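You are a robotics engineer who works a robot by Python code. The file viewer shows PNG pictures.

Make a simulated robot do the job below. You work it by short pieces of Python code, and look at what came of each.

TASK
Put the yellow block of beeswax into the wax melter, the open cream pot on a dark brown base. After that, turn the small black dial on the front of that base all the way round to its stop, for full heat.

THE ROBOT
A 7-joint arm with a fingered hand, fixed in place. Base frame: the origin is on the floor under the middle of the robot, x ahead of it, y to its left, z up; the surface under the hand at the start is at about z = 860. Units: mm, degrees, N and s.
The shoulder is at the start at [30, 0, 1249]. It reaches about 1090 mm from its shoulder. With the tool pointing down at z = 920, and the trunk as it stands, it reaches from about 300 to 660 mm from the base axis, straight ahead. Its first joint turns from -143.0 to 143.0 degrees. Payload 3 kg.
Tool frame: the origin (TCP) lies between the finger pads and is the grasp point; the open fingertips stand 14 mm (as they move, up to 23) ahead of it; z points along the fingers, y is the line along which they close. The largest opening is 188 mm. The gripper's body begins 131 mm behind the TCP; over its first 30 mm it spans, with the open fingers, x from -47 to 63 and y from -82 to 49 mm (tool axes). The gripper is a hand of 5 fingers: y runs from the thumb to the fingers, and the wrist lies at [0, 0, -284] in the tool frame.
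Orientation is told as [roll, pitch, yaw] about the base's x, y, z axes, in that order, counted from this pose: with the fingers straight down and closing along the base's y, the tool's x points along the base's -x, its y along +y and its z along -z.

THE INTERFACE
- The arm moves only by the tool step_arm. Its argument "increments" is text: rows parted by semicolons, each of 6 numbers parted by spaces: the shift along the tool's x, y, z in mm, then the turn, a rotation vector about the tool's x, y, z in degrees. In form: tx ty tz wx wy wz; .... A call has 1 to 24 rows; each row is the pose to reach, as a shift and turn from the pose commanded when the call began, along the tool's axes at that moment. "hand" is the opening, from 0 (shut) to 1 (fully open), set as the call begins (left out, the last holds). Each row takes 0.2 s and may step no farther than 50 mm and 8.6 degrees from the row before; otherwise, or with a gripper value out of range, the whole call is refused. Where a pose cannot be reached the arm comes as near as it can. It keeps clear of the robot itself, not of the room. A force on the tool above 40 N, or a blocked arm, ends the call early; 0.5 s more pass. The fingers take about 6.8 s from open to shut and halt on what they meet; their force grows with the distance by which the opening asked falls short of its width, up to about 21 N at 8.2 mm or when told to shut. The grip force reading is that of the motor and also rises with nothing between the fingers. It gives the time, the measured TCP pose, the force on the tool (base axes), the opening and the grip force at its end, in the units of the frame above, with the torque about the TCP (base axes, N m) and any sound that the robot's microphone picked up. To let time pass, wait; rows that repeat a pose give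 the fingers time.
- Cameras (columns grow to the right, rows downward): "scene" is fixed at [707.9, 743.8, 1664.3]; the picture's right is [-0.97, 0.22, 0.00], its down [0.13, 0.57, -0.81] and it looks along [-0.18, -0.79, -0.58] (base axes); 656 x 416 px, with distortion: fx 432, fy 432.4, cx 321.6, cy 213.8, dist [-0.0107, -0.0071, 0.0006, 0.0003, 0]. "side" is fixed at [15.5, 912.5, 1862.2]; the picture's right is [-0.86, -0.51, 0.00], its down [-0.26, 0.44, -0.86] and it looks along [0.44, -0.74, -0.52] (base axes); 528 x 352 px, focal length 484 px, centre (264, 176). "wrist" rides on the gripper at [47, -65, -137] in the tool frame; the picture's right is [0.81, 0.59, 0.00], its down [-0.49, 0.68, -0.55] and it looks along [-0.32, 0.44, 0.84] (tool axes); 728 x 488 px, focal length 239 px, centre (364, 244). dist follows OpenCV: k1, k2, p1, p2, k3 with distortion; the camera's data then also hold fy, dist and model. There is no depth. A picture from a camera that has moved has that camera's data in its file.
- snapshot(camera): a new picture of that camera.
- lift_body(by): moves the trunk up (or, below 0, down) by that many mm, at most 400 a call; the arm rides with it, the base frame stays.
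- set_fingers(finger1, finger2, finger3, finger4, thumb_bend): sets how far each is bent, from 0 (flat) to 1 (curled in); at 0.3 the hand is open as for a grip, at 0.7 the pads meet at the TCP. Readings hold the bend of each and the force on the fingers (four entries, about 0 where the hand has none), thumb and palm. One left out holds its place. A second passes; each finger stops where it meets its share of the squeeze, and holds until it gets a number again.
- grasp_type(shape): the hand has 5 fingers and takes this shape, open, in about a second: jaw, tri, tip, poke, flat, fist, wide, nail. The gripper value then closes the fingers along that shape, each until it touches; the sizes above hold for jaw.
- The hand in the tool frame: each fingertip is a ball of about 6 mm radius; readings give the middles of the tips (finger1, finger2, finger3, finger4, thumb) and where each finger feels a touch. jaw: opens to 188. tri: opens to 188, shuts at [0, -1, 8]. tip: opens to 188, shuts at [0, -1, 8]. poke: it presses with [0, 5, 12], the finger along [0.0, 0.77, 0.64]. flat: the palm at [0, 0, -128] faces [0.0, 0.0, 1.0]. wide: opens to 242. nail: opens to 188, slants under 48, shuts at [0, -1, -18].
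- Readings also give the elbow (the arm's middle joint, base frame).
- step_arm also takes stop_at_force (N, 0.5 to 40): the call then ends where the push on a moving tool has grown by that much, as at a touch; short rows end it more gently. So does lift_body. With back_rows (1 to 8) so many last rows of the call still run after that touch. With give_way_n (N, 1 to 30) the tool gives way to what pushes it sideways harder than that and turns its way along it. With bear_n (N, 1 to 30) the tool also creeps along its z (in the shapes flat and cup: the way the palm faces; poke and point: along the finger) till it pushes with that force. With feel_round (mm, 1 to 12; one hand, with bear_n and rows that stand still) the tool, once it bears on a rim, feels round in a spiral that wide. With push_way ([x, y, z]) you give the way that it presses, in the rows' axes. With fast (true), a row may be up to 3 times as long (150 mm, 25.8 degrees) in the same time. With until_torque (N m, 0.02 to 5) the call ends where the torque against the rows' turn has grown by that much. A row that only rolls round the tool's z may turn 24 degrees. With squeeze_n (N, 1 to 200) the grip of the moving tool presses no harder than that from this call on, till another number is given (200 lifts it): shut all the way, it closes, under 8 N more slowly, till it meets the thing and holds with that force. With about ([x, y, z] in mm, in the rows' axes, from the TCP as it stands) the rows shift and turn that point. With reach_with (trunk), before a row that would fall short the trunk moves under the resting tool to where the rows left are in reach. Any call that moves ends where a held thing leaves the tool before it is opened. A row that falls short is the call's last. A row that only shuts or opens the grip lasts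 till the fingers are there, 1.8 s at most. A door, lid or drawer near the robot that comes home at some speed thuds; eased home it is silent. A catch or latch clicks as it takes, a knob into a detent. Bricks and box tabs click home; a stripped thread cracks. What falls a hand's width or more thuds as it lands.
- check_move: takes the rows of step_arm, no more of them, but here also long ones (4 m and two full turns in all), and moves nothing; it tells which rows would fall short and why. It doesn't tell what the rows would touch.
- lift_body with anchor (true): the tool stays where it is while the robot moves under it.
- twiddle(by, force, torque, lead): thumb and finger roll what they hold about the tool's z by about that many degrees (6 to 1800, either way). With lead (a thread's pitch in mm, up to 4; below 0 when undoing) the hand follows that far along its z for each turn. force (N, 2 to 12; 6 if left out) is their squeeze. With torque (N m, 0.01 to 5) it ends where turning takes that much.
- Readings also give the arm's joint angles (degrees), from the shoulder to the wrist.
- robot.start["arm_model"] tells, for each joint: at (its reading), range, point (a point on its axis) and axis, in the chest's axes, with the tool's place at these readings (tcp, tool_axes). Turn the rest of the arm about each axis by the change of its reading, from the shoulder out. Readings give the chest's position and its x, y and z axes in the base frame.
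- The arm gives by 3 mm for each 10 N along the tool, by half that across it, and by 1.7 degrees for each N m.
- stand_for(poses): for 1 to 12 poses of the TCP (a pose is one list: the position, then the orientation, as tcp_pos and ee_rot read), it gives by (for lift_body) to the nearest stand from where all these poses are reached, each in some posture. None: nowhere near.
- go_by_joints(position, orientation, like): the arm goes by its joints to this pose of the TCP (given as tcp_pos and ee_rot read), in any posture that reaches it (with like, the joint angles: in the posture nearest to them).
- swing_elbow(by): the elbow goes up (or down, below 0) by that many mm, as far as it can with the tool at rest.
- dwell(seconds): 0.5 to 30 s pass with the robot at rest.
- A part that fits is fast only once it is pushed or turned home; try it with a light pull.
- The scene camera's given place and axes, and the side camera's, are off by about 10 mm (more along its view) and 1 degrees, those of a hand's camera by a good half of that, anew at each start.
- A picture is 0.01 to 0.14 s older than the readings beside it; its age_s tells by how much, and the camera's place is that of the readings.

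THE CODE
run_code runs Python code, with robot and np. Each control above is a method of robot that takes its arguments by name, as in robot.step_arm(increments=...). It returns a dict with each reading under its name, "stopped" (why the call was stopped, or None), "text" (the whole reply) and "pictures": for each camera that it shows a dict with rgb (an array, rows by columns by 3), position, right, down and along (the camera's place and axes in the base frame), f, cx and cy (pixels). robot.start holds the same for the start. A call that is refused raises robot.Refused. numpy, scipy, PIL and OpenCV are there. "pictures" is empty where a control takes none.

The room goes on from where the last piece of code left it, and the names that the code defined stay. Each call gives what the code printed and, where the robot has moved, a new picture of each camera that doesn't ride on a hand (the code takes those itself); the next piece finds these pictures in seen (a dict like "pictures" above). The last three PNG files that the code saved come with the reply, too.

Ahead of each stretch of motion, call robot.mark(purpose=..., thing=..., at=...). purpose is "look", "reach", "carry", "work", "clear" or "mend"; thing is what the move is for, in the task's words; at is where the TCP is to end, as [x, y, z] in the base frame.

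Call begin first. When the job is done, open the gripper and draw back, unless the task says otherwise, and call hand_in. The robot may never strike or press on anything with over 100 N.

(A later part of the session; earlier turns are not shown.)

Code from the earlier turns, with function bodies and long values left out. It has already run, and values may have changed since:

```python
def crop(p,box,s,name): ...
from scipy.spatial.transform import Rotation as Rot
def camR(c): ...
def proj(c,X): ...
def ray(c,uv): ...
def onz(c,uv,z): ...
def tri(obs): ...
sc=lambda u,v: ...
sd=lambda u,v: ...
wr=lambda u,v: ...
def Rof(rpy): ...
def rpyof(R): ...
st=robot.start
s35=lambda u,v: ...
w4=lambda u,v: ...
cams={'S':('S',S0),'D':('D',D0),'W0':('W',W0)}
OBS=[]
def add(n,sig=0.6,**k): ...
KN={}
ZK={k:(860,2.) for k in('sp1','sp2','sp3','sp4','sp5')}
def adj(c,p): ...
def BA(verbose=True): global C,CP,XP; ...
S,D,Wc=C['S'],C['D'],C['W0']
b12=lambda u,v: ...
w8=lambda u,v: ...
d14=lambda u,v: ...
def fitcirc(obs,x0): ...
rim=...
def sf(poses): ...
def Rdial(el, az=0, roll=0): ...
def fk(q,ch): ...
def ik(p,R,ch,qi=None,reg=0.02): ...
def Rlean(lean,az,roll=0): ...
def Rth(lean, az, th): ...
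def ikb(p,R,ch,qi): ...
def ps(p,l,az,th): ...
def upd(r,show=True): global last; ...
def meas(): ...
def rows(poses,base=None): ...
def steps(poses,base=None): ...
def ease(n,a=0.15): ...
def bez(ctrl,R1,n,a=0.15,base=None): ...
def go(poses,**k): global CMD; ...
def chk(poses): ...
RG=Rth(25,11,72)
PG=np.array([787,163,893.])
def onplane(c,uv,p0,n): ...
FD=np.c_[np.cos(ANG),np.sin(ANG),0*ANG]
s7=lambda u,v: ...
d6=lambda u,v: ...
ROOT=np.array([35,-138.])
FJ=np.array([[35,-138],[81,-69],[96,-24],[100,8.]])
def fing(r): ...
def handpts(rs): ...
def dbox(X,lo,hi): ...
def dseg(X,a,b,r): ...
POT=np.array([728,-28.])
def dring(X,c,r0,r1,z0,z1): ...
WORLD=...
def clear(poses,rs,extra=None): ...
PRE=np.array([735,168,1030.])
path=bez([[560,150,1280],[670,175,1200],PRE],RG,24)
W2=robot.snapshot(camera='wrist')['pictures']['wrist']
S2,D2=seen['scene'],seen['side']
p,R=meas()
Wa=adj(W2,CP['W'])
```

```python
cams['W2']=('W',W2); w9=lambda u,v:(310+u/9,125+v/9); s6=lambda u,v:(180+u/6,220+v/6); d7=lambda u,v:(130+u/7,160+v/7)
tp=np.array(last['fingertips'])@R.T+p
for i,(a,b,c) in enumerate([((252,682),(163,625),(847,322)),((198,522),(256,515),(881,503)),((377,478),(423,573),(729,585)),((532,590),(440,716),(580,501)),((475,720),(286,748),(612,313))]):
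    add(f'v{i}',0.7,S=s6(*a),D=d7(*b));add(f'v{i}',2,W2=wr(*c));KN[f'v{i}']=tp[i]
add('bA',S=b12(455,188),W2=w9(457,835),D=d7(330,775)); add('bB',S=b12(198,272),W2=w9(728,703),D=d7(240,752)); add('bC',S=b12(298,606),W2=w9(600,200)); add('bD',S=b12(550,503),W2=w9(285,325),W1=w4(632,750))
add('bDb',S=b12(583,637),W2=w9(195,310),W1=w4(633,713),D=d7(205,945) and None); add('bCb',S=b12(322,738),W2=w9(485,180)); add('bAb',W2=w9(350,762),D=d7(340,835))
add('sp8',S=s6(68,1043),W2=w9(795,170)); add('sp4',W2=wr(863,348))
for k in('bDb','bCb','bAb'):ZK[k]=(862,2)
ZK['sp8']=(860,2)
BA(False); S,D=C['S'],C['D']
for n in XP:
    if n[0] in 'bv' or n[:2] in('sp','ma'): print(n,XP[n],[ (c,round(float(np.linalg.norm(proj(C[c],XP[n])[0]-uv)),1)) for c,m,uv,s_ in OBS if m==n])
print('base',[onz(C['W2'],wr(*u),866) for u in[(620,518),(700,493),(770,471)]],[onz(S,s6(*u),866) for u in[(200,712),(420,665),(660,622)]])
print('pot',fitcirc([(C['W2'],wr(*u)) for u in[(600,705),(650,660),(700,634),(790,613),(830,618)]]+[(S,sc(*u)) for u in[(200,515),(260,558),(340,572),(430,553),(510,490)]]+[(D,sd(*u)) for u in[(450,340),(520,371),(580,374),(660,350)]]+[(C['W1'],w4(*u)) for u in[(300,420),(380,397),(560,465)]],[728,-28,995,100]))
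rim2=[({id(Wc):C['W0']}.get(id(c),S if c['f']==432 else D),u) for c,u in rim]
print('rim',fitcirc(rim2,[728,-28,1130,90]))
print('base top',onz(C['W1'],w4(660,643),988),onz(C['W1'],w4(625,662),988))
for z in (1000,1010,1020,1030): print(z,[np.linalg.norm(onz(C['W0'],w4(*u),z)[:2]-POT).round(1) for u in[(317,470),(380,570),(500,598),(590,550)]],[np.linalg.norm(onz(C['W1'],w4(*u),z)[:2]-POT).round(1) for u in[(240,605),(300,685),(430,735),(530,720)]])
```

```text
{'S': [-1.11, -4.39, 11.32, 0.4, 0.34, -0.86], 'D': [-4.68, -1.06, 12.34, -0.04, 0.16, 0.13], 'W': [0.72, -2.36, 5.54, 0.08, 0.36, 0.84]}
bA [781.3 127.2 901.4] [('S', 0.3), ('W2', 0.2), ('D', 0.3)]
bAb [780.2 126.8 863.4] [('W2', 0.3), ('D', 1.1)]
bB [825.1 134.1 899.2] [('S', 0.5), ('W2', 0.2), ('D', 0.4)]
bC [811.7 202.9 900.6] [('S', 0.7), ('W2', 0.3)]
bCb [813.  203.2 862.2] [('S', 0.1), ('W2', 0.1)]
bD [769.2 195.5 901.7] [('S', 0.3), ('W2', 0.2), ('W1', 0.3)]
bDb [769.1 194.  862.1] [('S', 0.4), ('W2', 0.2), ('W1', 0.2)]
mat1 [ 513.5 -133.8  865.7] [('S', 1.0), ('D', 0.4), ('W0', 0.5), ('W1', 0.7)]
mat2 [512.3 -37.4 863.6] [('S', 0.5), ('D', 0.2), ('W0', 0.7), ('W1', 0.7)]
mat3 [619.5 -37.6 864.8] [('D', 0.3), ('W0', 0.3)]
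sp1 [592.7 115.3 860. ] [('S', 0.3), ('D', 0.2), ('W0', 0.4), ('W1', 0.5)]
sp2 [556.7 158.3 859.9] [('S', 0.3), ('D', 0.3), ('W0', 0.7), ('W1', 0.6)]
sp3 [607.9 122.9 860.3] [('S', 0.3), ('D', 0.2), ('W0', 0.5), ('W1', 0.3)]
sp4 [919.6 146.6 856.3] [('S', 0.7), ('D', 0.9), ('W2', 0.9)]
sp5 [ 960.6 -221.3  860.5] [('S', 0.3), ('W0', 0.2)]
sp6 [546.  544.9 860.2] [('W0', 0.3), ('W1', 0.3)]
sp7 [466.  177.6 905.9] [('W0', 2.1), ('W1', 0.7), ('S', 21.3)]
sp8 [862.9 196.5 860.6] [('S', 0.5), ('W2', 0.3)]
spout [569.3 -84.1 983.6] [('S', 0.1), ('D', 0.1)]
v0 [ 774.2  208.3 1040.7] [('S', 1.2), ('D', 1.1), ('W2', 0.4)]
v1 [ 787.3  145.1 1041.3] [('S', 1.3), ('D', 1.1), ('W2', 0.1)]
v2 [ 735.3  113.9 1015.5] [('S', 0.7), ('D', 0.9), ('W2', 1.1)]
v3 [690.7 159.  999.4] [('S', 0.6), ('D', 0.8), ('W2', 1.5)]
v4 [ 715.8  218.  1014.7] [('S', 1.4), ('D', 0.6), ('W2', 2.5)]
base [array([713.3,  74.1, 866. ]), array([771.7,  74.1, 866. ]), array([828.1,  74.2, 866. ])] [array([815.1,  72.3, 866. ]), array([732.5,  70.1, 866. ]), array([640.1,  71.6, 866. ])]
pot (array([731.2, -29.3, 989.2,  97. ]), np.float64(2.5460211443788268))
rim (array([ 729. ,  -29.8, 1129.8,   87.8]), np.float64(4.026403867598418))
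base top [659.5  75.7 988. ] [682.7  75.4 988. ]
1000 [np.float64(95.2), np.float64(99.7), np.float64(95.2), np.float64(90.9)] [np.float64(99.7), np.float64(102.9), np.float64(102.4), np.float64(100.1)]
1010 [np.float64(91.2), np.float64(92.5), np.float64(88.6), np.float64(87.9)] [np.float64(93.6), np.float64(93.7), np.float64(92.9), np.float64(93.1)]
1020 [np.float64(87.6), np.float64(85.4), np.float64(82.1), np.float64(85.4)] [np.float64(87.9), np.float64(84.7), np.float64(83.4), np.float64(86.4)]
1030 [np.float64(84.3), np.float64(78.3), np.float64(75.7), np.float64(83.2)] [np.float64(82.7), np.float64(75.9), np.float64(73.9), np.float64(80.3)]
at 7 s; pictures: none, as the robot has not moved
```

```python
OBS[:]=[o for o in OBS if not(o[0]=='S' and o[1]=='sp7')]
BA(False); S,D=C['S'],C['D']
Q=np.array([XP[k] for k in('bA','bB','bC','bD')]);print(Q,Q.mean(0)); v=Q[2]+Q[3]-Q[0]-Q[1]; BY=np.degrees(np.arctan2(-v[0],v[1]));print(BY)
print('base',[onz(C['W2'],wr(*u),866) for u in[(620,518),(700,493),(770,471)]],onz(C['W1'],w4(660,643),988))
BC=np.r_[Q.mean(0)[:2],881]; BH=np.array([24,36.5,21]); RB=Rot.from_euler('z',BY,degrees=True).as_matrix()
def fing(r):
    return np.array([[35,-138],[np.interp(r,[6,56,100],[72,78.5,81]),-69],[np.interp(r,[6,56,100],[35,74,97]),-22],[r,8.]])
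POT[:]=[730,-29]
WORLD['pot']=lambda X:dring(X,POT,88,98,990,1131); WORLD['base']=lambda X:dbox(X,[621,-135,860],[836,76.5,992])
def contacts(p,R):
    out=[]
    for i in range(5):
        for r in np.arange(70,5,-.25):
            X=RB.T@(R@(FD[i]*r+[0,0,7.5])+p-BC)
            if dbox(X[None],-BH,BH)[0]<6: break
        out.append([r,X[0],X[1],X[2]+BC[2]])
    return np.array(out)
def Rg(lean,phi,az): return Rot.from_euler('z',az,degrees=True).as_matrix()@Rot.from_euler('x',-phi,degrees=True).as_matrix()@Rth(lean,0,72)
for lean,phi,az,dv in [(24,0,10,2),(24,3,7,2),(24,3,4,2),(24,5,7,2),(24,2,4,3)]:
    R=Rg(lean,phi,az); c=BC+RB@[3,dv,3.5]; p=c-R[:,2]*7.5
    print(lean,phi,az,p);print(contacts(p,R))
    pa=bez([p+[-12,0,60],p],R,10); print(clear(pa,[47,47,56,43,56])); print(robot.check_move(increments=rows(pa))['text'][:200])
```

```text
{'S': [-1.4, -4.42, 11.75, 0.4, 0.33, -0.87], 'D': [-5.1, -1.03, 12.56, -0.04, 0.14, 0.11], 'W': [0.4, -2.48, 4.73, 0.15, 0.28, 0.81]}
[[781.4 127.1 901.6]
 [825.1 134.  899.5]
 [811.7 203.  901.1]
 [769.  195.7 902.6]] [796.8 165.  901.2]
10.619423050340238
base [array([713.2,  73.8, 866. ]), array([771.8,  73.8, 866. ]), array([828.4,  73.8, 866. ])] [659.6  76.6 988. ]
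24 0 10 [796.4 167.  891.4]
[[ 36.   29.8  22.9 896.3]
 [ 36.8  29.9 -19.9 896.6]
 [ 46.8 -10.7 -42.3 878.6]
 [ 36.  -29.9   2.4 869.9]
 [ 42.2  -8.5  42.3 879.2]]
{'pot': (7.1, 3, 'f3.0'), 'base': (-0.4, 6, 'f3.0'), 'kettle': (16.9, 2, 'f5.1'), 'lid': (59.1, 0, 'f2.0'), 'table': (0.3, 9, 'f4.2')}
would fall short: row 9, 10 (row 9: the arm can't take that pose from this posture; short by 7.0 mm and 0.0 degrees; the last pose is in reach with the trunk moved by -50.0 mm; with reach_with the rob
24 3 7 [796.3 167.5 891.3]
[[ 34.8  30.   21.3 894.9]
 [ 38.2  29.8 -21.5 898.2]
 [ 47.5 -13.3 -42.5 880.9]
 [ 36.  -29.9   3.3 869.9]
 [ 42.   -6.3  42.3 877.1]]
{'pot': (9.0, 2, 'f3.0'), 'base': (3.4, 5, 'f3.0'), 'kettle': (14.9, 3, 'f5.0'), 'lid': (59.2, 0, 'f2.0'), 'table': (0.3, 9, 'f4.2')}
would fall short: row 9, 10 (row 9: the arm can't take that pose from this posture; short by 12.0 mm and 0.0 degrees; no clear posture reaches the last pose from here; it does with the tool turned by 
24 3 4 [796.3 167.6 891.3]
[[ 33.5  29.9  19.3 894.5]
 [ 40.2  29.9 -24.2 899. ]
 [ 48.5 -15.9 -42.5 880.8]
 [ 36.2 -30.    5.1 869.8]
 [ 41.8  -4.2  42.5 877.2]]
{'pot': (9.7, 2, 'f3.0'), 'base': (4.8, 5, 'f3.0'), 'kettle': (13.9, 3, 'f5.0'), 'lid': (59.2, 0, 'f2.0'), 'table': (0.3, 9, 'f4.2')}
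would fall short: row 9, 10 (row 9: the arm can't take that pose from this posture; short by 15.0 mm and 1.0 degrees; no clear posture reaches the last pose from here; it does with the tool turned by 
24 5 7 [796.3 167.7 891.3]
[[ 34.8  30.   21.7 894.1]
 [ 38.2  29.9 -21.  899. ]
 [ 47.2 -13.2 -42.4 882.5]
 [ 36.  -29.9   2.8 869.9]
 [ 42.5  -6.5  42.5 875.7]]
{'pot': (9.6, 2, 'f3.0'), 'base': (5.2, 5, 'f3.0'), 'kettle': (14.0, 3, 'f5.0'), 'lid': (59.3, 0, 'f2.0'), 'table': (0.3, 9, 'f4.2')}
would fall short: row 9, 10 (row 9: the arm can't take that pose from this posture; short by 15.0 mm and 1.0 degrees; no clear posture reaches the last pose from here; it does with the tool turned by 
24 2 4 [796.1 168.5 891.3]
[[ 33.5  29.9  20.1 894.8]
 [ 40.2  29.9 -23.5 898.6]
 [ 49.5 -16.3 -42.3 879.9]
 [ 36.2 -30.    6.3 869.8]
 [ 40.5  -3.9  42.4 878.1]]
{'pot': (9.8, 2, 'f3.0'), 'base': (4.7, 5, 'f3.0'), 'kettle': (13.7, 3, 'f5.0'), 'lid': (59.2, 0, 'f2.0'), 'table': (0.3, 9, 'f4.2')}
would fall short: row 9, 10 (row 9: the arm can't take that pose from this posture; short by 14.0 mm and 1.0 degrees; no clear posture reaches the last pose from here; it does with the tool turned by
at 7 s; pictures: scene, side
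```

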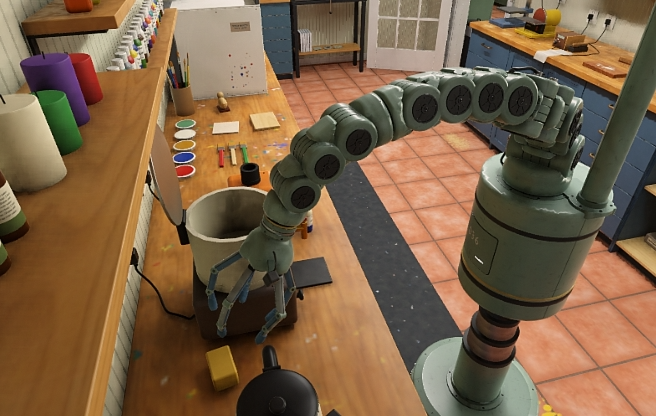

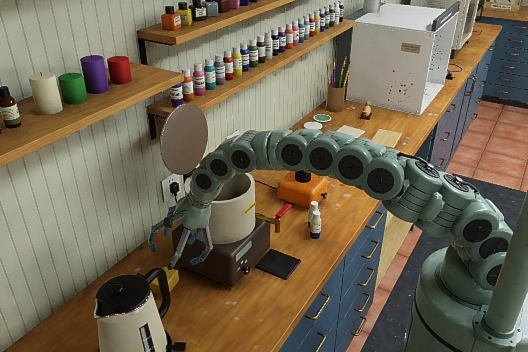

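```python
for lean,phi,az,dv in [(25,4,7,3),(26,4,7,3),(27,4,7,3),(25,5,9,3),(26,5,9,3)]:
    R=Rg(lean,phi,az); c=BC+RB@[2,dv,3.5]; p=c-R[:,2]*7.5
    print(lean,phi,az,p);print(contacts(p,R).T)
    pa=bez([p+[-12,2,60],p],R,10); print(clear(pa,[47,47,56,43,56])); print(robot.check_move(increments=rows(pa))['text'][:330]); print(sf([[*p,*rpyof(R)]]))
p,R=meas(); print(clear([(p-[0,0,k],R) for k in range(0,70,10)],56))
```

```text
25 4 7 [795.  168.4 891.3]
[[ 36.2  40.   48.2  35.2  41.2]
 [ 29.9  29.8 -14.4 -29.9  -7.1]
 [ 23.4 -21.3 -42.3   4.   42.4]
 [895.4 899.8 881.4 869.6 876.4]]
{'pot': (10.4, 1, 'f3.0'), 'base': (5.6, 5, 'f3.0'), 'kettle': (12.9, 3, 'f5.0'), 'lid': (59.5, 0, 'f2.0'), 'table': (-0.4, 9, 'f4.2')}
every row is in reach
fingertips at the last pose, as now bent (base frame): [[836.0, 208.0, 899.0], [843.0, 143.0, 905.0], [790.0, 114.0, 880.0], [749.0, 161.0, 860.0], [777.0, 219.0, 871.0]]
by: 0.0
26 4 7 [794.9 168.3 891.2]
[[ 36.5  40.5  48.2  35.5  41.2]
 [ 29.9  30.  -14.3 -29.9  -7. ]
 [ 23.6 -21.6 -42.3   3.9  42.4]
 [895.9 900.5 881.2 869.  876.2]]
{'pot': (10.4, 1, 'f3.0'), 'base': (5.3, 5, 'f3.0'), 'kettle': (12.6, 6, 'cam'), 'lid': (59.5, 0, 'f2.0'), 'table': (-1.1, 9, 'f4.2')}
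every row is in reach
fingertips at the last pose, as now bent (base frame): [[836.0, 208.0, 900.0], [843.0, 143.0, 906.0], [790.0, 114.0, 879.0], [750.0, 161.0, 859.0], [778.0, 219.0, 871.0]]
by: 0.0
27 4 7 [794.8 168.3 891.2]
[[ 36.8  40.8  48.2  35.8  41.2]
 [ 29.9  29.9 -14.2 -29.9  -6.9]
 [ 23.8 -21.7 -42.3   3.9  42.4]
 [896.5 901.1 880.9 868.3 876. ]]
{'pot': (10.4, 2, 'f3.0'), 'base': (5.1, 5, 'f3.0'), 'kettle': (11.0, 6, 'cam'), 'lid': (59.6, 0, 'f2.0'), 'table': (-1.7, 9, 'f4.2')}
every row is in reach
fingertips at the last pose, as now bent (base frame): [[835.0, 208.0, 901.0], [843.0, 143.0, 906.0], [790.0, 114.0, 879.0], [750.0, 161.0, 858.0], [778.0, 219.0, 871.0]]
by: 0.0
25 5 9 [795.  168.4 891.3]
[[ 37.2  39.   47.8  35.2  41.8]
 [ 29.9  30.  -12.7 -30.   -8.6]
 [ 25.1 -19.5 -42.4   2.6  42.4]
 [895.3 899.8 882.2 869.7 875.6]]
{'pot': (10.3, 1, 'f3.0'), 'base': (5.5, 6, 'f3.0'), 'kettle': (11.7, 6, 'cam'), 'lid': (59.6, 0, 'f2.0'), 'table': (-0.4, 9, 'f4.2')}
every row is in reach
fingertips at the last pose, as now bent (base frame): [[834.0, 209.0, 899.0], [844.0, 145.0, 905.0], [792.0, 114.0, 881.0], [750.0, 159.0, 860.0], [776.0, 218.0, 870.0]]
by: 0.0
26 5 9 [794.9 168.3 891.2]
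[[ 37.5  39.2  47.8  35.5  41.8]
 [ 29.9  29.9 -12.6 -29.9  -8.5]
 [ 25.3 -19.6 -42.4   2.5  42.4]
 [895.8 900.4 882.  869.  875.4]]
{'pot': (10.3, 2, 'f3.0'), 'base': (5.2, 5, 'f3.0'), 'kettle': (10.2, 6, 'cam'), 'lid': (59.6, 0, 'f2.0'), 'table': (-1.0, 9, 'f4.2')}
every row is in reach
fingertips at the last pose, as now bent (base frame): [[834.0, 209.0, 899.0], [844.0, 145.0, 906.0], [792.0, 114.0, 880.0], [750.0, 159.0, 859.0], [776.0, 218.0, 870.0]]
by: 0.0
{'pot': (10.8, 6, 'f3.0'), 'base': (5.6, 6, 'f3.1'), 'kettle': (16.0, 6, 'f5.1'), 'lid': (57.7, 0, 'f2.0')}
at 7 s; pictures: scene, side
```

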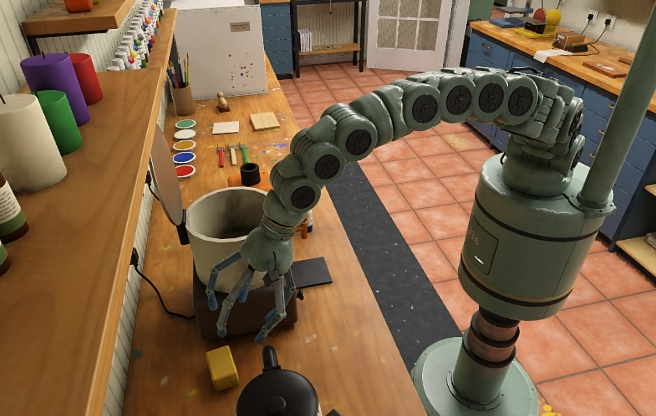

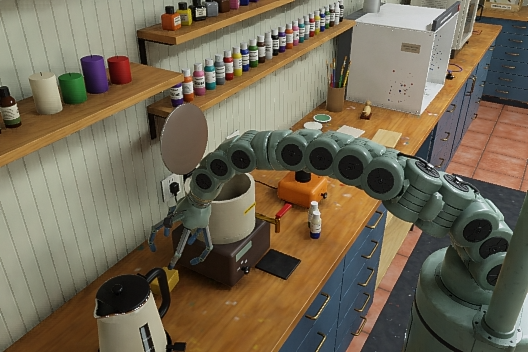

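```python
RG=Rg(25.3,4,7.5); PG=BC+RB@[1.5,3,4]-RG[:,2]*7.5
P1=PG+[-2,1,32]
pa=bez([P1+[-14,2,45],P1],RG,9); print(clear(pa,56))
robot.mark(purpose='reach',thing='yellow block of beeswax',at=PG.tolist())
go(pa)
W3=robot.snapshot(camera='wrist')['pictures']['wrist']; crop(W3,(200,100,520,440),4,'c.png'); print(P1,rpyof(RG))
```

```text
{'pot': (10.8, 1, 'f3.0'), 'base': (7.2, 7, 'f3.0'), 'kettle': (12.3, 3, 'f5.0'), 'lid': (58.3, 0, 'f2.0'), 'table': (26.4, 8, 'f4.2')}
time: 9.8
tcp_pos: [791.9, 168.8, 922.2]
ee_rot: [12.2, 22.6, -151.1]
contact_force: [-0.5, 1.0, -0.1]
torque: [0.0, 0.02, 0.01]
gripper_width: 99.8
grasp_force: 0.0
shape: jaw
bend: [0.49, 0.49, 0.49, 0.49, 0.49]
finger forces: [0.1, 0.1, 0.1, 0.1, 0.1, 0.0]
fingertips: [[52.2, -16.8, 8.2], [33.0, 44.8, 7.6], [-32.9, 45.0, 6.8], [-53.2, -17.2, 6.8], [0.4, -55.5, 8.4]]
joint angles: [-28.0, 32.8, 8.6, -2.1, -3.1, 21.7, 75.8]
elbow: [455.0, 135.0, 1241.1]
joints allow a turn about the tool's z of: [90.0, -250.0]
trunk travel left (down, up): [-228.0, 262.0]
chest position: [-0.7, 0.3, 1203.5]
chest axes: [[1.0, 0.0, 0.0001], [0.0, 1.0, 0.0], [-0.0001, 0.0, 1.0]]
[792.5 169.2 923.8] [  12.4   22.6 -151.1]
at 10 s; pictures: scene, side, c.png
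```

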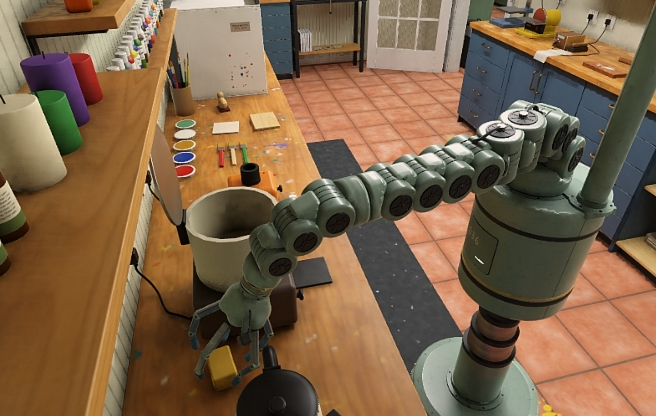

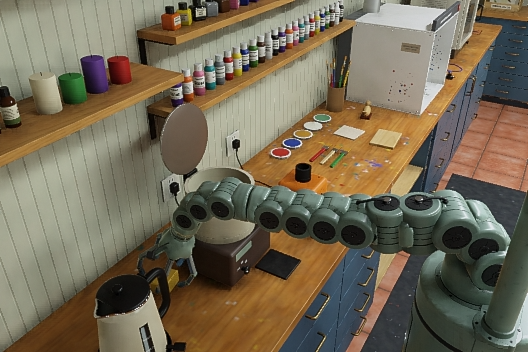

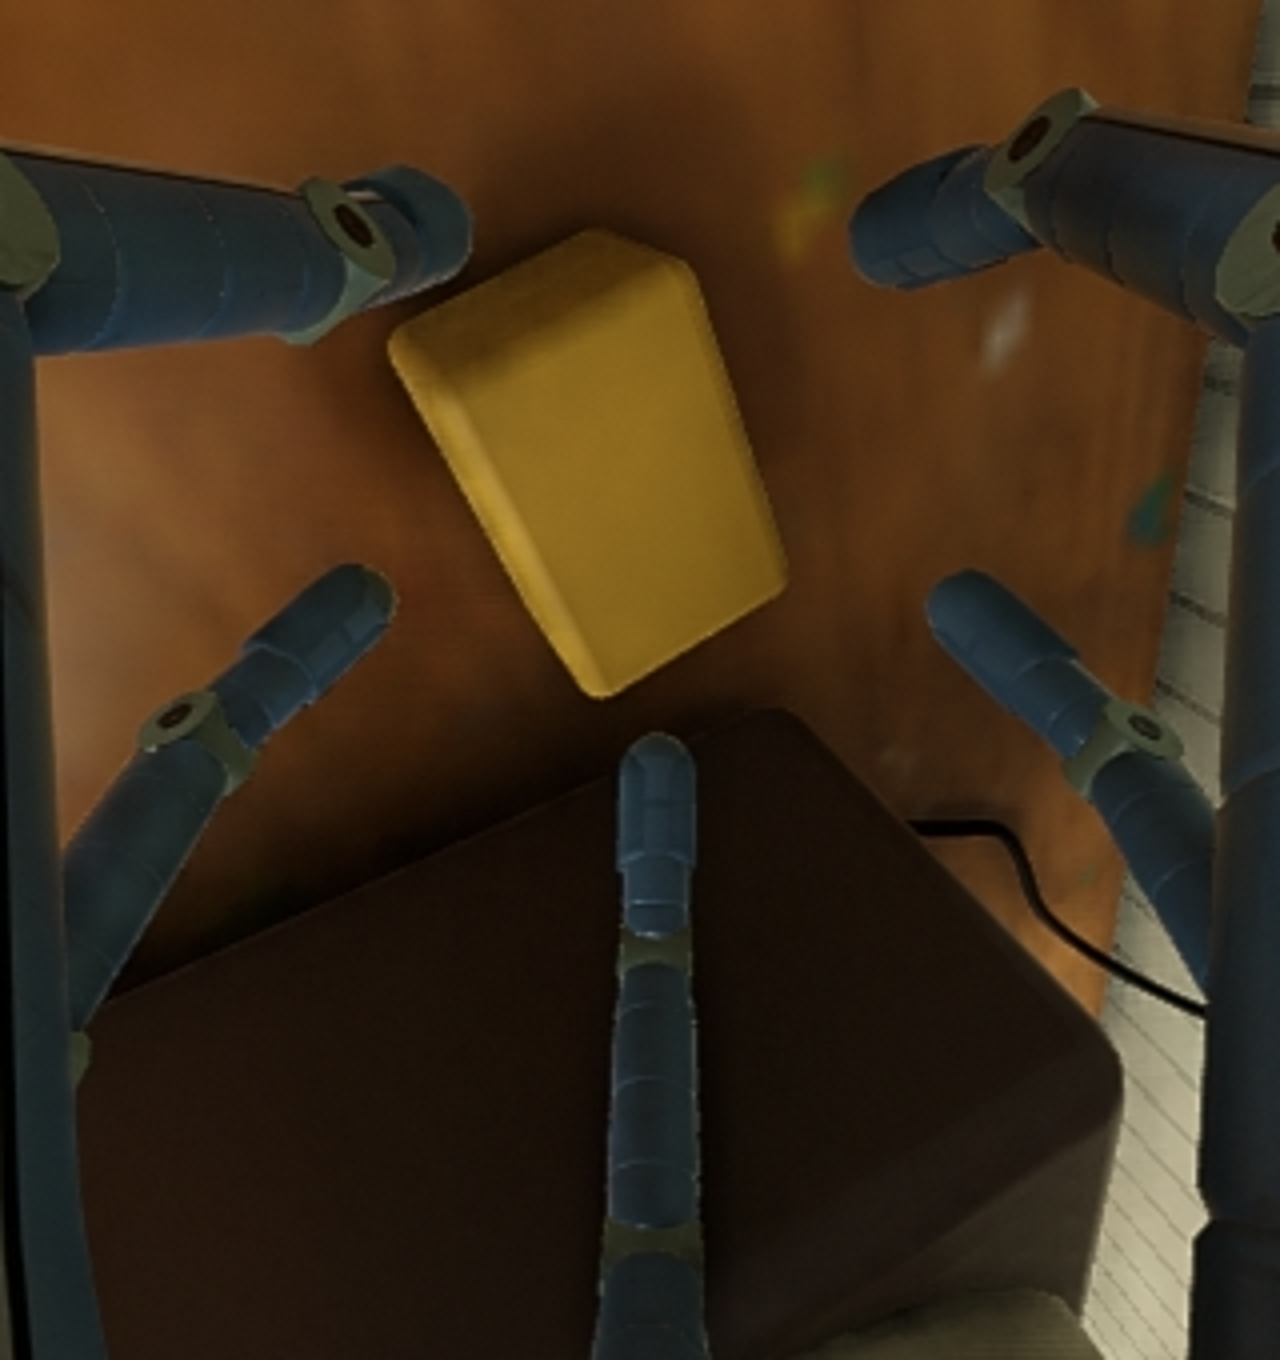

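```python
cams['W3']=('W',W3); Wa=adj(W3,CP['W'])
print({k:((proj(Wa,XP[k])[0]-[200,100])*4).round().tolist() for k in('bA','bB','bC','bD','bCb','bDb','sp8','sp4')})
for k,u in dict(bA=(599,688),bB=(780,583),bC=(684,272),bD=(448,400),bCb=(593,237),bDb=(398,343),sp8=(812,203),sp4=(1004,332)).items(): add(k,W3=w4(*u))
BA(False); S,D=C['S'],C['D']
Q=np.array([XP[k] for k in('bA','bB','bC','bD')]);print(Q,Q.mean(0),XP['bCb'],XP['bDb'],XP['sp8']); v=Q[2]+Q[3]-Q[0]-Q[1]; BY=np.degrees(np.arctan2(-v[0],v[1]));print(BY)
print('base',[onz(C['W3'],w4(*u),866) for u in[(120,995),(400,870),(600,778)]])
BC=np.r_[Q.mean(0)[:2],881];RB=Rot.from_euler('z',BY,degrees=True).as_matrix()
PG=BC+RB@[2,2.5,4]-RG[:,2]*7.5; print(PG); print(contacts(PG,RG)); print(clear([(PG,RG)],[46,49,56,42,50])); chk([(PG,RG)])
```

```text
{'bA': [601.0, 701.0], 'bB': [783.0, 590.0], 'bC': [683.0, 280.0], 'bD': [449.0, 400.0], 'bCb': [602.0, 238.0], 'bDb': [400.0, 346.0], 'sp8': [816.0, 211.0], 'sp4': [1001.0, 351.0]}
{'S': [-0.18, -5.33, 11.19, 0.46, 0.41, -0.83], 'D': [-3.93, -2.08, 11.48, 0.01, 0.2, 0.14], 'W': [0.9, -1.56, 4.39, 0.04, 0.34, 0.85]}
[[782.7 125.4 897.2]
 [826.2 133.2 897.2]
 [812.7 203.  899.9]
 [769.  195.3 902.4]] [797.6 164.2 899.2] [812.2 203.2 861.6] [769.  194.  862.2] [863.1 197.2 860.2]
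11.038587693117078
base [array([665.5,  71.5, 866. ]), array([730.8,  71.6, 866. ]), array([784.6,  72.5, 866. ])]
[795.9 167.1 891.8]
[[ 36.2  29.8  23.  896. ]
 [ 40.2  30.  -21.9 900.5]
 [ 47.8 -14.1 -42.3 881.9]
 [ 35.2 -29.9   3.4 870. ]
 [ 41.8  -7.2  42.4 876.7]]
{'pot': (33.6, 0, 'f3.0'), 'base': (5.1, 0, 'f3.0'), 'kettle': (22.0, 0, 'cam'), 'table': (0.3, 0, 'f4.2')}
(np.float64(32.25426270136394), np.float64(2.2489917831974725e-15)) every row is in reach
fingertips at the last pose, as now bent (base frame): [[836.0, 207.0, 900.0], [845.0, 142.0, 905.0], [791.0, 113.0, 880.0], [750.0, 159.0, 860.0], [778.0, 218.0, 872.0]]
at 10 s; pictures: scene, side
```

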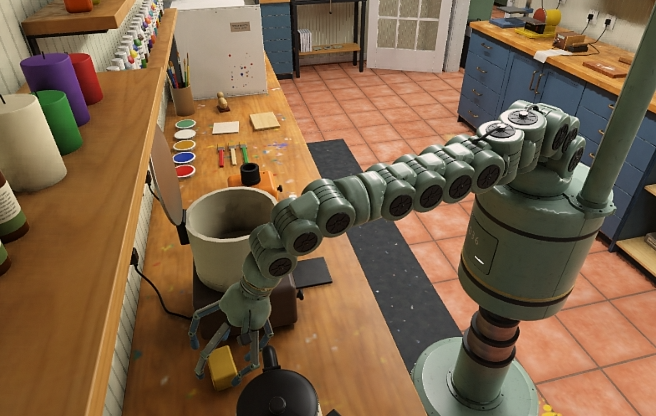

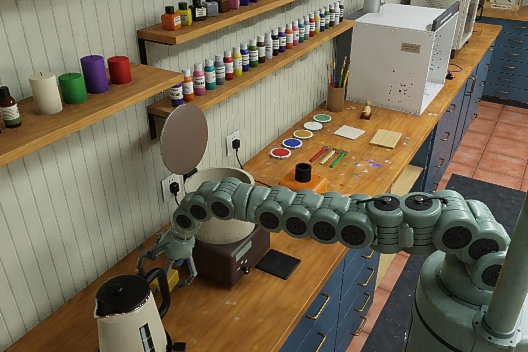

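```python
RG=Rg(25.5,3.5,8.5)
PG=BC+RB@[4.5,2.5,5.5]-RG[:,2]*7.5; cc=contacts(PG,RG); print(PG,cc)
rs=cc[:,0]+[8,8,8,6.5,8]; b=0.3+(100-rs)/235; print(rs,np.round(b,3).tolist(),clear([(PG,RG)],rs))
pa=bez([PG],RG,6)
t=robot.check_move(increments=rows(pa))['text'];print(t)
if t.startswith('every'):
    robot.mark(purpose='reach',thing='yellow block of beeswax',at=PG.tolist())
    upd(robot.set_fingers(finger1=float(b[0]),finger2=float(b[1]),finger4=float(b[3]),thumb_bend=float(b[4])))
    tp=np.array(last['fingertips'])@RG.T+PG; print(tp,(tp-BC)@RB)
    if dbox((tp-BC)@RB*[1,1,0],-BH,BH).min()>9:
        go(pa,stop_at_force=3,squeeze_n=14)
    W4=robot.snapshot(camera='wrist')['pictures']['wrist']; crop(W4,(200,100,520,440),3,'c.png')
```

```text
[798.3 167.5 893.3] [[ 33.5  29.8  21.8 896.9]
 [ 36.   29.9 -19.  900.3]
 [ 47.5 -10.7 -42.3 883. ]
 [ 38.  -29.8   3.  870.2]
 [ 41.8  -5.4  42.3 878.5]]
[41.5 44.  55.5 44.5 49.8] [0.549, 0.538, 0.489, 0.536, 0.514] {'pot': (32.5, 0, 'f3.0'), 'base': (4.3, 0, 'f3.0'), 'kettle': (23.3, 0, 'cam'), 'table': (0.6, 0, 'f4.2')}
every row is in reach
fingertips at the last pose, as now bent (base frame): [[838.0, 208.0, 902.0], [847.0, 143.0, 907.0], [795.0, 113.0, 881.0], [753.0, 159.0, 861.0], [780.0, 218.0, 874.0]]
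time: 10.7
tcp_pos: [791.9, 169.0, 922.1]
ee_rot: [12.2, 22.6, -151.1]
contact_force: [0.5, -0.3, -0.5]
mean force: [-0.07, 0.18, 0.11]
torque: [-0.01, 0.04, 0.01]
gripper_width: 41.5
grasp_force: 0.1
shape: fingers
bend: [0.54, 0.53, 0.49, 0.53, 0.51]
finger forces: [0.1, 0.1, 0.0, 0.1, 0.0, 0.1]
fingertips: [[41.9, -14.0, 8.6], [27.5, 38.6, 8.5], [-32.9, 45.0, 6.8], [-43.8, -13.1, 8.1], [0.1, -51.3, 7.8]]
joint angles: [-28.0, 32.8, 8.5, -2.1, -3.1, 21.7, 75.8]
elbow: [455.0, 135.0, 1241.1]
trunk travel left (down, up): [-228.0, 262.0]
chest position: [-0.6, 0.3, 1203.5]
chest axes: [[1.0, 0.0, 0.0], [0.0, 1.0, 0.0], [0.0, 0.0, 1.0]]
[[829.8 199.1 899.2]
 [840.  145.8 903.7]
 [793.6 112.5 882.9]
 [761.4 159.2 866.4]
 [780.5 213.2 876.5]] [[ 38.2  28.1  18.2]
 [ 38.1 -26.2  22.7]
 [-13.8 -50.    1.9]
 [-36.6   2.  -14.6]
 [ -7.4  51.4  -4.5]]
time: 13.3
tcp_pos: [798.0, 167.8, 892.7]
ee_rot: [12.0, 22.9, -150.2]
contact_force: [0.2, -0.1, 1.6]
torque: [0.05, 0.05, -0.02]
gripper_width: 41.6
grasp_force: 0.6
shape: fingers
bend: [0.54, 0.53, 0.49, 0.53, 0.51]
finger forces: [0.0, 0.0, 0.1, 1.9, 0.1, 0.0]
fingertips: [[41.9, -14.0, 8.6], [27.5, 38.6, 8.5], [-32.9, 45.0, 6.8], [-45.0, -15.4, 7.0], [0.1, -51.3, 7.8]]
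touch: [-, -, -, [-45.0, -18.3, 14.0], -]
joint angles: [-15.6, 35.4, 0.4, -4.9, -6.2, 22.8, 78.5]
elbow: [462.2, 121.1, 1201.5]
joints allow a turn about the tool's z of: [90.0, -250.0]
trunk travel left (down, up): [-227.0, 263.0]
chest position: [-0.6, 0.3, 1204.1]
chest axes: [[1.0, 0.0, 0.0], [0.0, 1.0, 0.0], [0.0, 0.0, 1.0]]
stopped in row 6: the force on the tool changed by as much as was asked; the commanded pose now lies on the row's line, as far along as the tool got
at 13 s; pictures: scene, side, c.png
```

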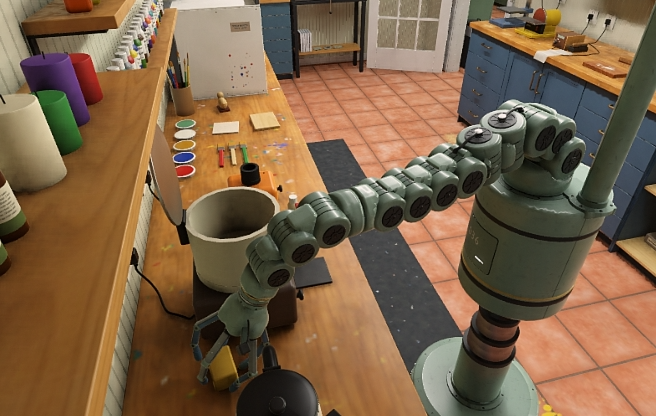

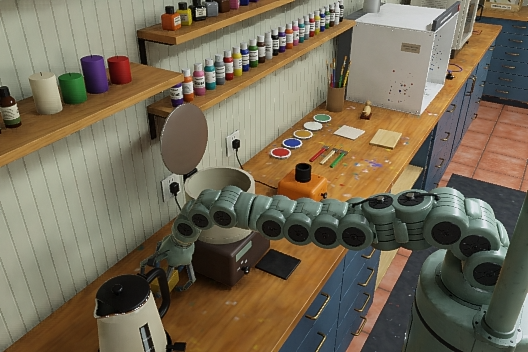

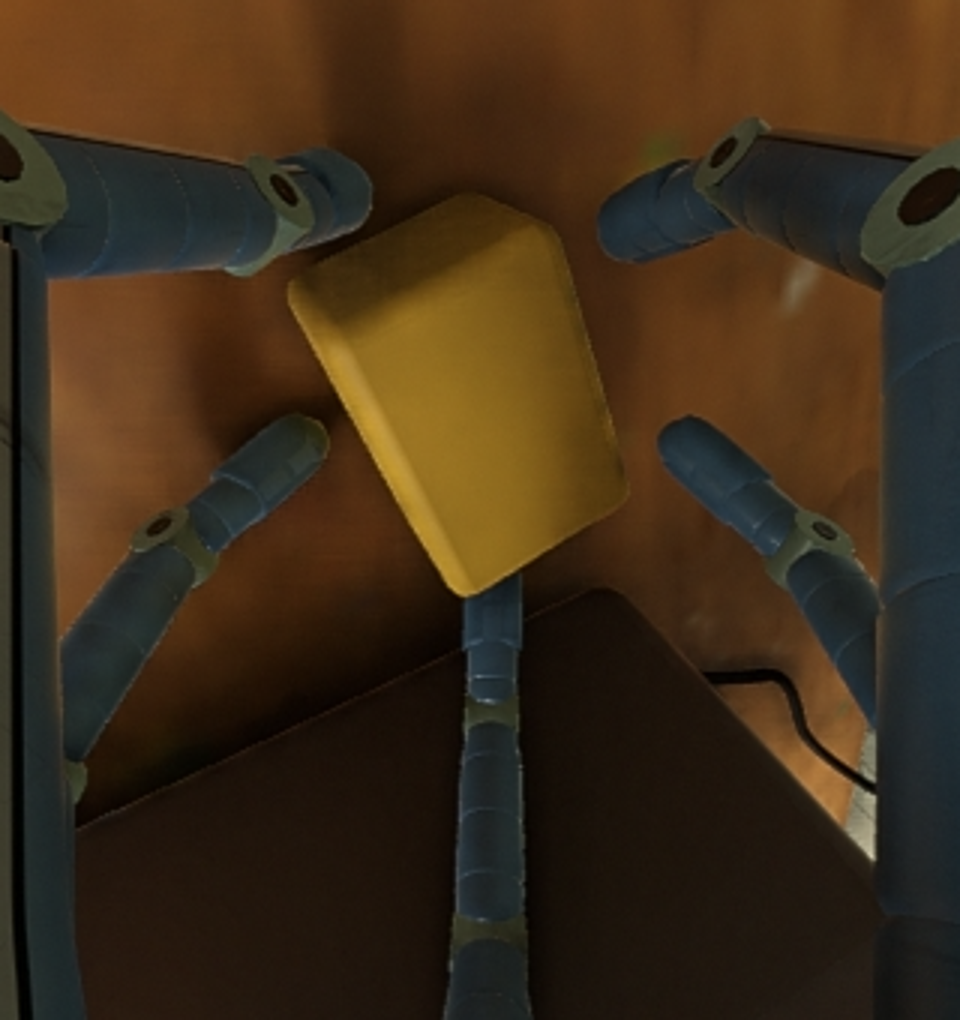

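```python
upd(robot.set_fingers(finger1=0.61,finger2=0.595,finger3=0.62,finger4=0.59,thumb_bend=0.64))
p,R=meas(); tp=np.array(last['fingertips'])@R.T+p; print((tp-BC)@RB)
W5=robot.snapshot(camera='wrist')['pictures']['wrist']; crop(W5,(200,100,520,440),3,'c.png')
```

```text
time: 14.4
tcp_pos: [798.2, 167.5, 892.6]
ee_rot: [11.9, 22.9, -150.2]
contact_force: [1.7, 0.2, 2.5]
mean force: [0.18, 0.63, 1.36]
torque: [0.01, 0.03, 0.0]
gripper_width: 27.5
grasp_force: 7.5
shape: fingers
bend: [0.59, 0.59, 0.52, 0.55, 0.58]
finger forces: [3.6, 2.5, 4.1, 0.4, 4.6, 0.0]
fingertips: [[29.3, -9.0, 8.3], [19.0, 26.2, 7.8], [-28.0, 39.4, 8.7], [-39.5, -13.6, 7.9], [-0.3, -40.0, 9.5]]
touch: [[24.5, -11.0, 6.7], [14.6, 23.3, 6.7], [-26.6, 35.0, 8.9], -, [-1.0, -36.4, 10.2]]
joint angles: [-15.5, 35.4, 0.4, -4.9, -6.1, 22.8, 78.5]
elbow: [463.1, 115.0, 1202.6]
trunk travel left (down, up): [-227.0, 263.0]
chest position: [-0.6, 0.3, 1204.1]
chest axes: [[1.0, 0.0, 0.0], [0.0, 1.0, 0.0], [0.0, 0.0, 1.0]]
[[ 28.1  19.8  13.8]
 [ 27.3 -16.8  16.9]
 [-10.1 -43.3   0.3]
 [-33.2   3.8 -13.5]
 [ -4.6  40.4  -4.7]]
at 14 s; pictures: scene, side, c.png
```

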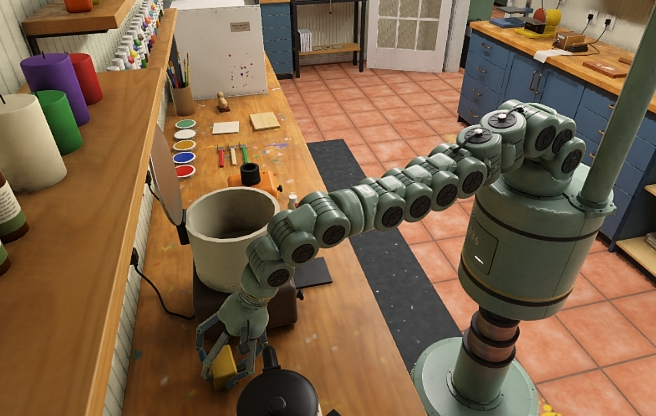

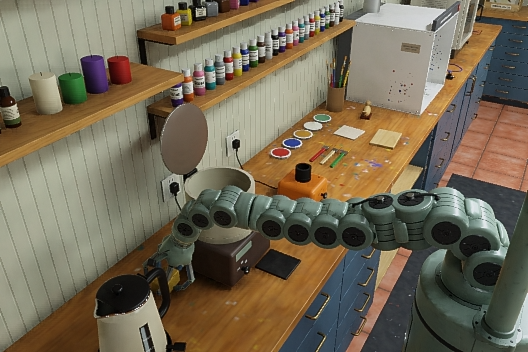

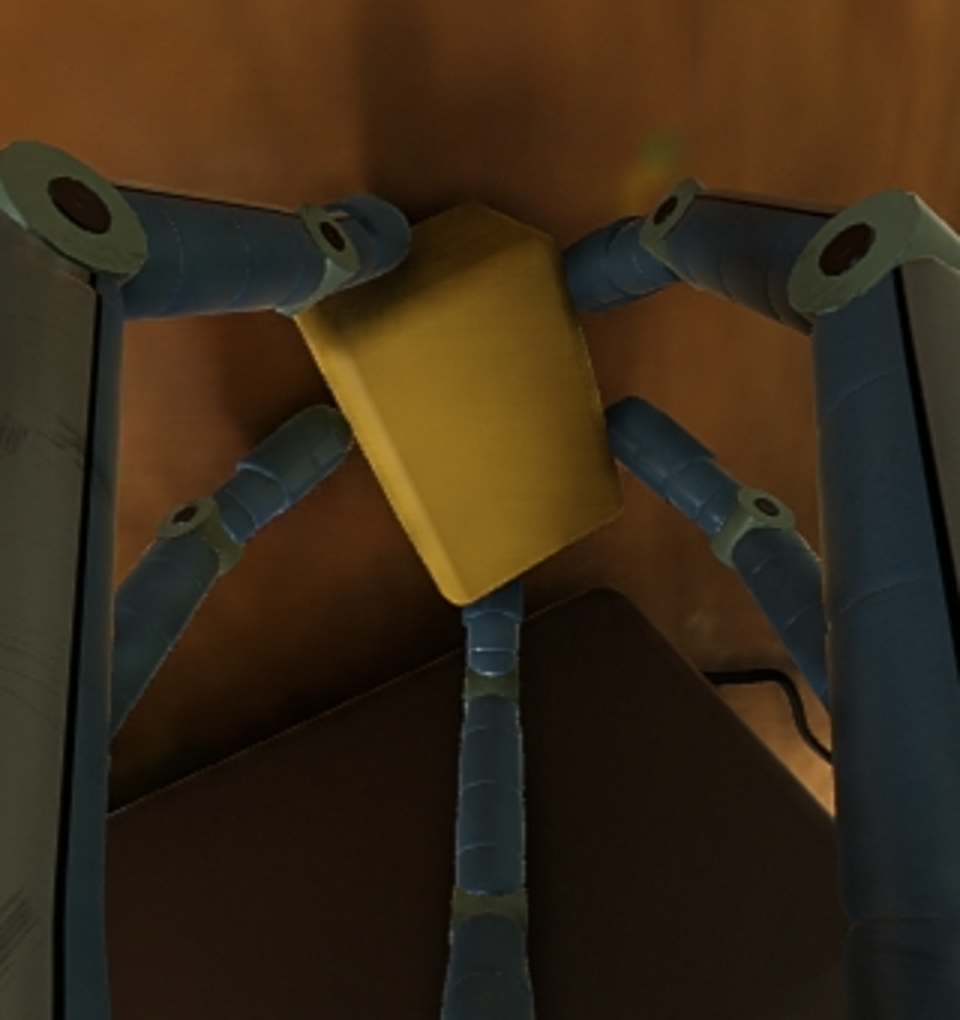

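```python
CMD=meas(); p,R=CMD
BT=R.T@(BC+RB@[-1.5,-1.5,-1]-p); BR=R.T@RB  # block in tool frame
HELD=np.array([[*(BT+BR@(BH*[a,b,c]*0.93)),2] for a in(-1,1) for b in(-1,1) for c in(-1,1)])
RS=[31,32,48,40,40]
P2=np.array([722,160,1150.]); R2=Rg(26,2,8)
pa=bez([p+[-2,2,90],[745,174,1050],P2],R2,16,a=0.25); print(clear(pa,RS,HELD))
P3=np.array([745,-29,1185.]); R3=Rg(25,0,-2)
pb=bez([[712,130,1215],[720,20,1215],P3],R3,8,base=pa[-1]); print(clear(pb,RS,HELD))
t=robot.check_move(increments=rows(pa+pb))['text'];print(t)
if t.startswith('every'):
    robot.mark(purpose='carry',thing='yellow block of beeswax',at=[762,-29,1049])
    go(pa)
    W6=robot.snapshot(camera='wrist')['pictures']['wrist']; crop(W6,(0,0,728,488),2,'c.png')
```

```text
{'pot': (14.5, 8, 'f3.0'), 'base': (5.3, 0, 'f3.0'), 'kettle': (14.9, 7, 'f5.0'), 'lid': (53.6, 8, 'f2.0'), 'table': (1.3, 0, 'held')}
{'pot': (29.4, 2, 'held'), 'lid': (26.7, 7, 'f1.1')}
every row is in reach
fingertips at the last pose, as now bent (base frame): [[771.0, -11.0, 1188.0], [771.0, -48.0, 1190.0], [733.0, -73.0, 1172.0], [711.0, -26.0, 1161.0], [739.0, 10.0, 1171.0]]
time: 17.9
tcp_pos: [722.9, 162.5, 1152.9]
ee_rot: [10.9, 24.0, -151.4]
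contact_force: [0.6, 0.5, -1.5]
torque: [0.0, -0.01, 0.0]
gripper_width: 26.1
grasp_force: 5.4
shape: fingers
bend: [0.61, 0.58, 0.52, 0.55, 0.58]
finger forces: [0.2, 0.1, 4.8, 1.6, 4.7, 0.1]
fingertips: [[26.3, -8.9, 7.7], [20.3, 27.4, 7.9], [-28.0, 39.4, 8.7], [-38.4, -11.7, 10.0], [-0.3, -40.0, 9.5]]
touch: [-, -, [-26.7, 34.4, 9.3], [-33.8, -10.7, 11.2], [-1.2, -35.7, 9.6]]
joint angles: [-17.9, 17.7, 1.4, 9.8, -7.8, 20.8, 81.1]
elbow: [386.0, 102.0, 1472.6]
joints allow a turn about the tool's z of: [90.0, -250.0]
trunk travel left (down, up): [-227.0, 263.0]
chest position: [-0.1, 0.0, 1205.3]
chest axes: [[1.0, 0.0, -0.0002], [0.0, 1.0, 0.0001], [0.0002, -0.0001, 1.0]]
at 18 s; pictures: scene, side, c.png
```

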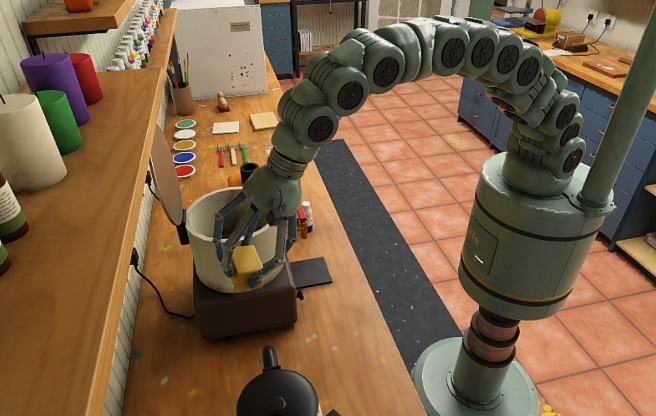

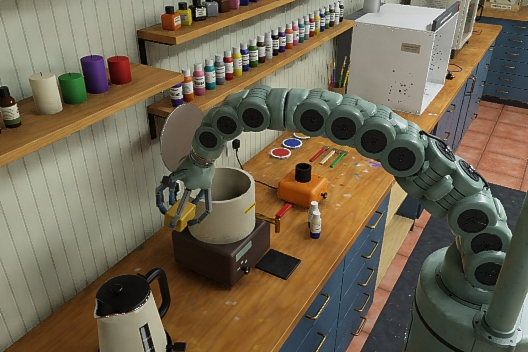

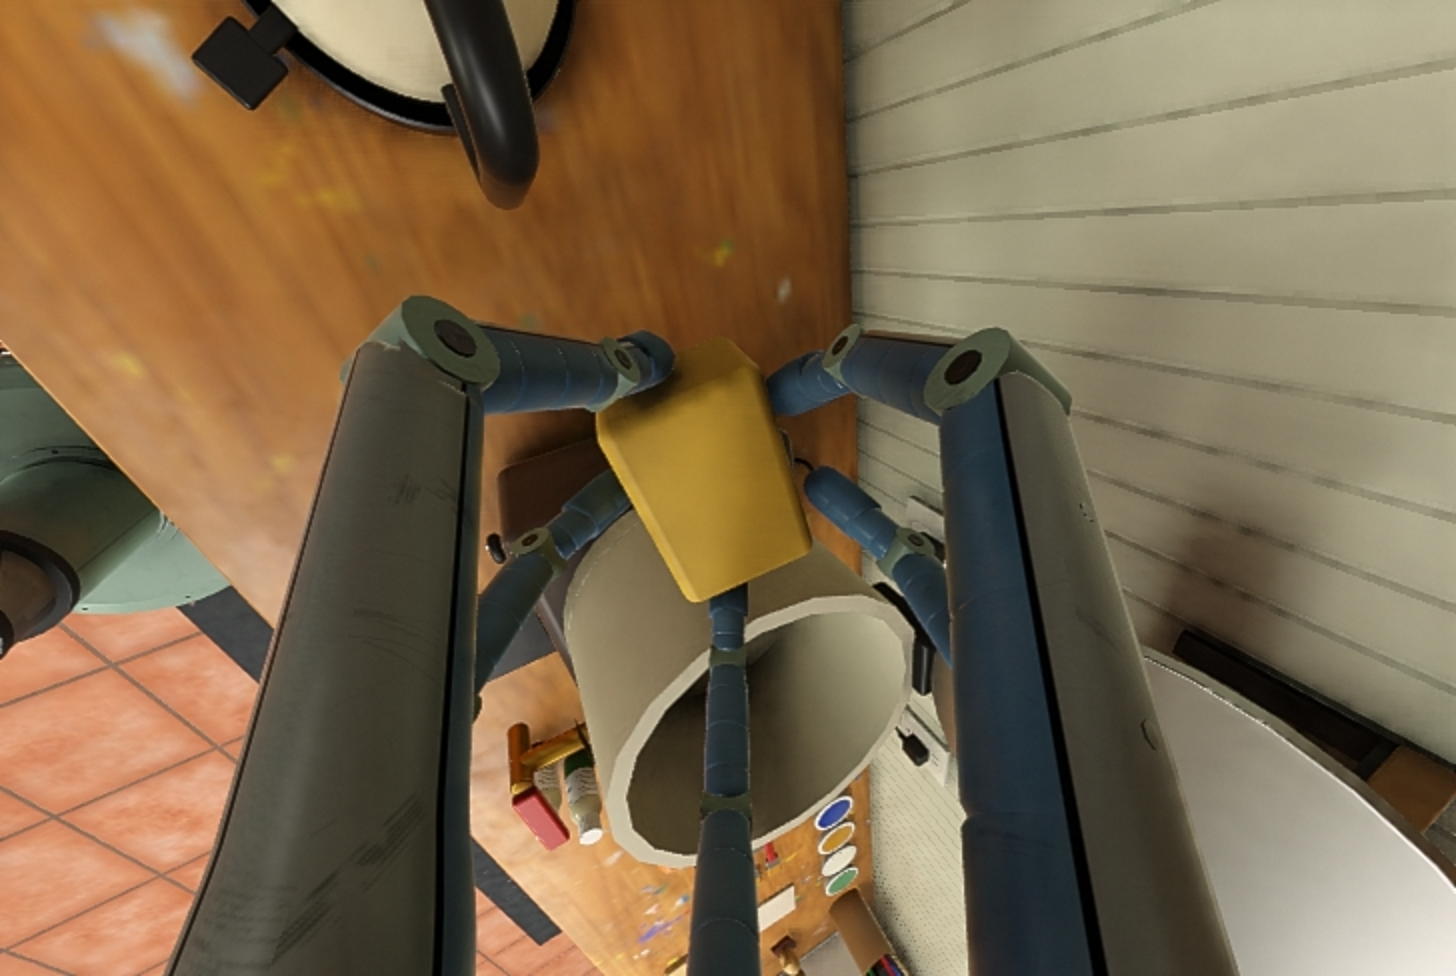

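```python
P3=np.array([745,-29,1165.]); R3=Rg(24,0,-2)
pb=bez([[712,135,1225],[722,-15,1230],P3],R3,12,a=0.25); print(clear(pb,RS,HELD))
t=robot.check_move(increments=rows(pb))['text'];print(t)
if t.startswith('every'):
    go(pb)
    W7=robot.snapshot(camera='wrist')['pictures']['wrist']; crop(W7,(0,0,728,488),2,'c.png')
```

```text
{'pot': (31.6, 3, 'held'), 'lid': (26.1, 11, 'f1.1')}
every row is in reach
fingertips at the last pose, as now bent (base frame): [[769.0, -12.0, 1168.0], [772.0, -48.0, 1170.0], [733.0, -73.0, 1152.0], [712.0, -27.0, 1140.0], [739.0, 10.0, 1152.0]]
time: 20.7
tcp_pos: [745.1, -28.2, 1166.0]
ee_rot: [8.1, 23.1, -162.5]
contact_force: [0.1, -0.1, -1.8]
torque: [-0.02, -0.02, -0.05]
gripper_width: 26.1
grasp_force: 6.2
shape: fingers
bend: [0.61, 0.58, 0.52, 0.55, 0.58]
finger forces: [0.3, 0.1, 4.8, 1.7, 4.7, 0.0]
fingertips: [[26.3, -8.9, 7.7], [20.3, 27.4, 7.9], [-28.0, 39.4, 8.7], [-38.4, -11.7, 10.0], [-0.3, -40.0, 9.5]]
touch: [-, -, [-26.9, 34.6, 9.2], [-33.8, -11.3, 11.1], [-1.0, -36.3, 10.3]]
joint angles: [-10.6, 19.2, 8.3, 5.8, -7.8, 24.5, 69.3]
elbow: [408.5, -6.2, 1466.1]
joints allow a turn about the tool's z of: [110.0, -250.0]
trunk travel left (down, up): [-227.0, 263.0]
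chest position: [-0.2, 0.1, 1205.3]
chest axes: [[1.0, 0.0, -0.0001], [0.0, 1.0, 0.0], [0.0001, 0.0, 1.0]]
at 21 s; pictures: scene, side, c.png
```

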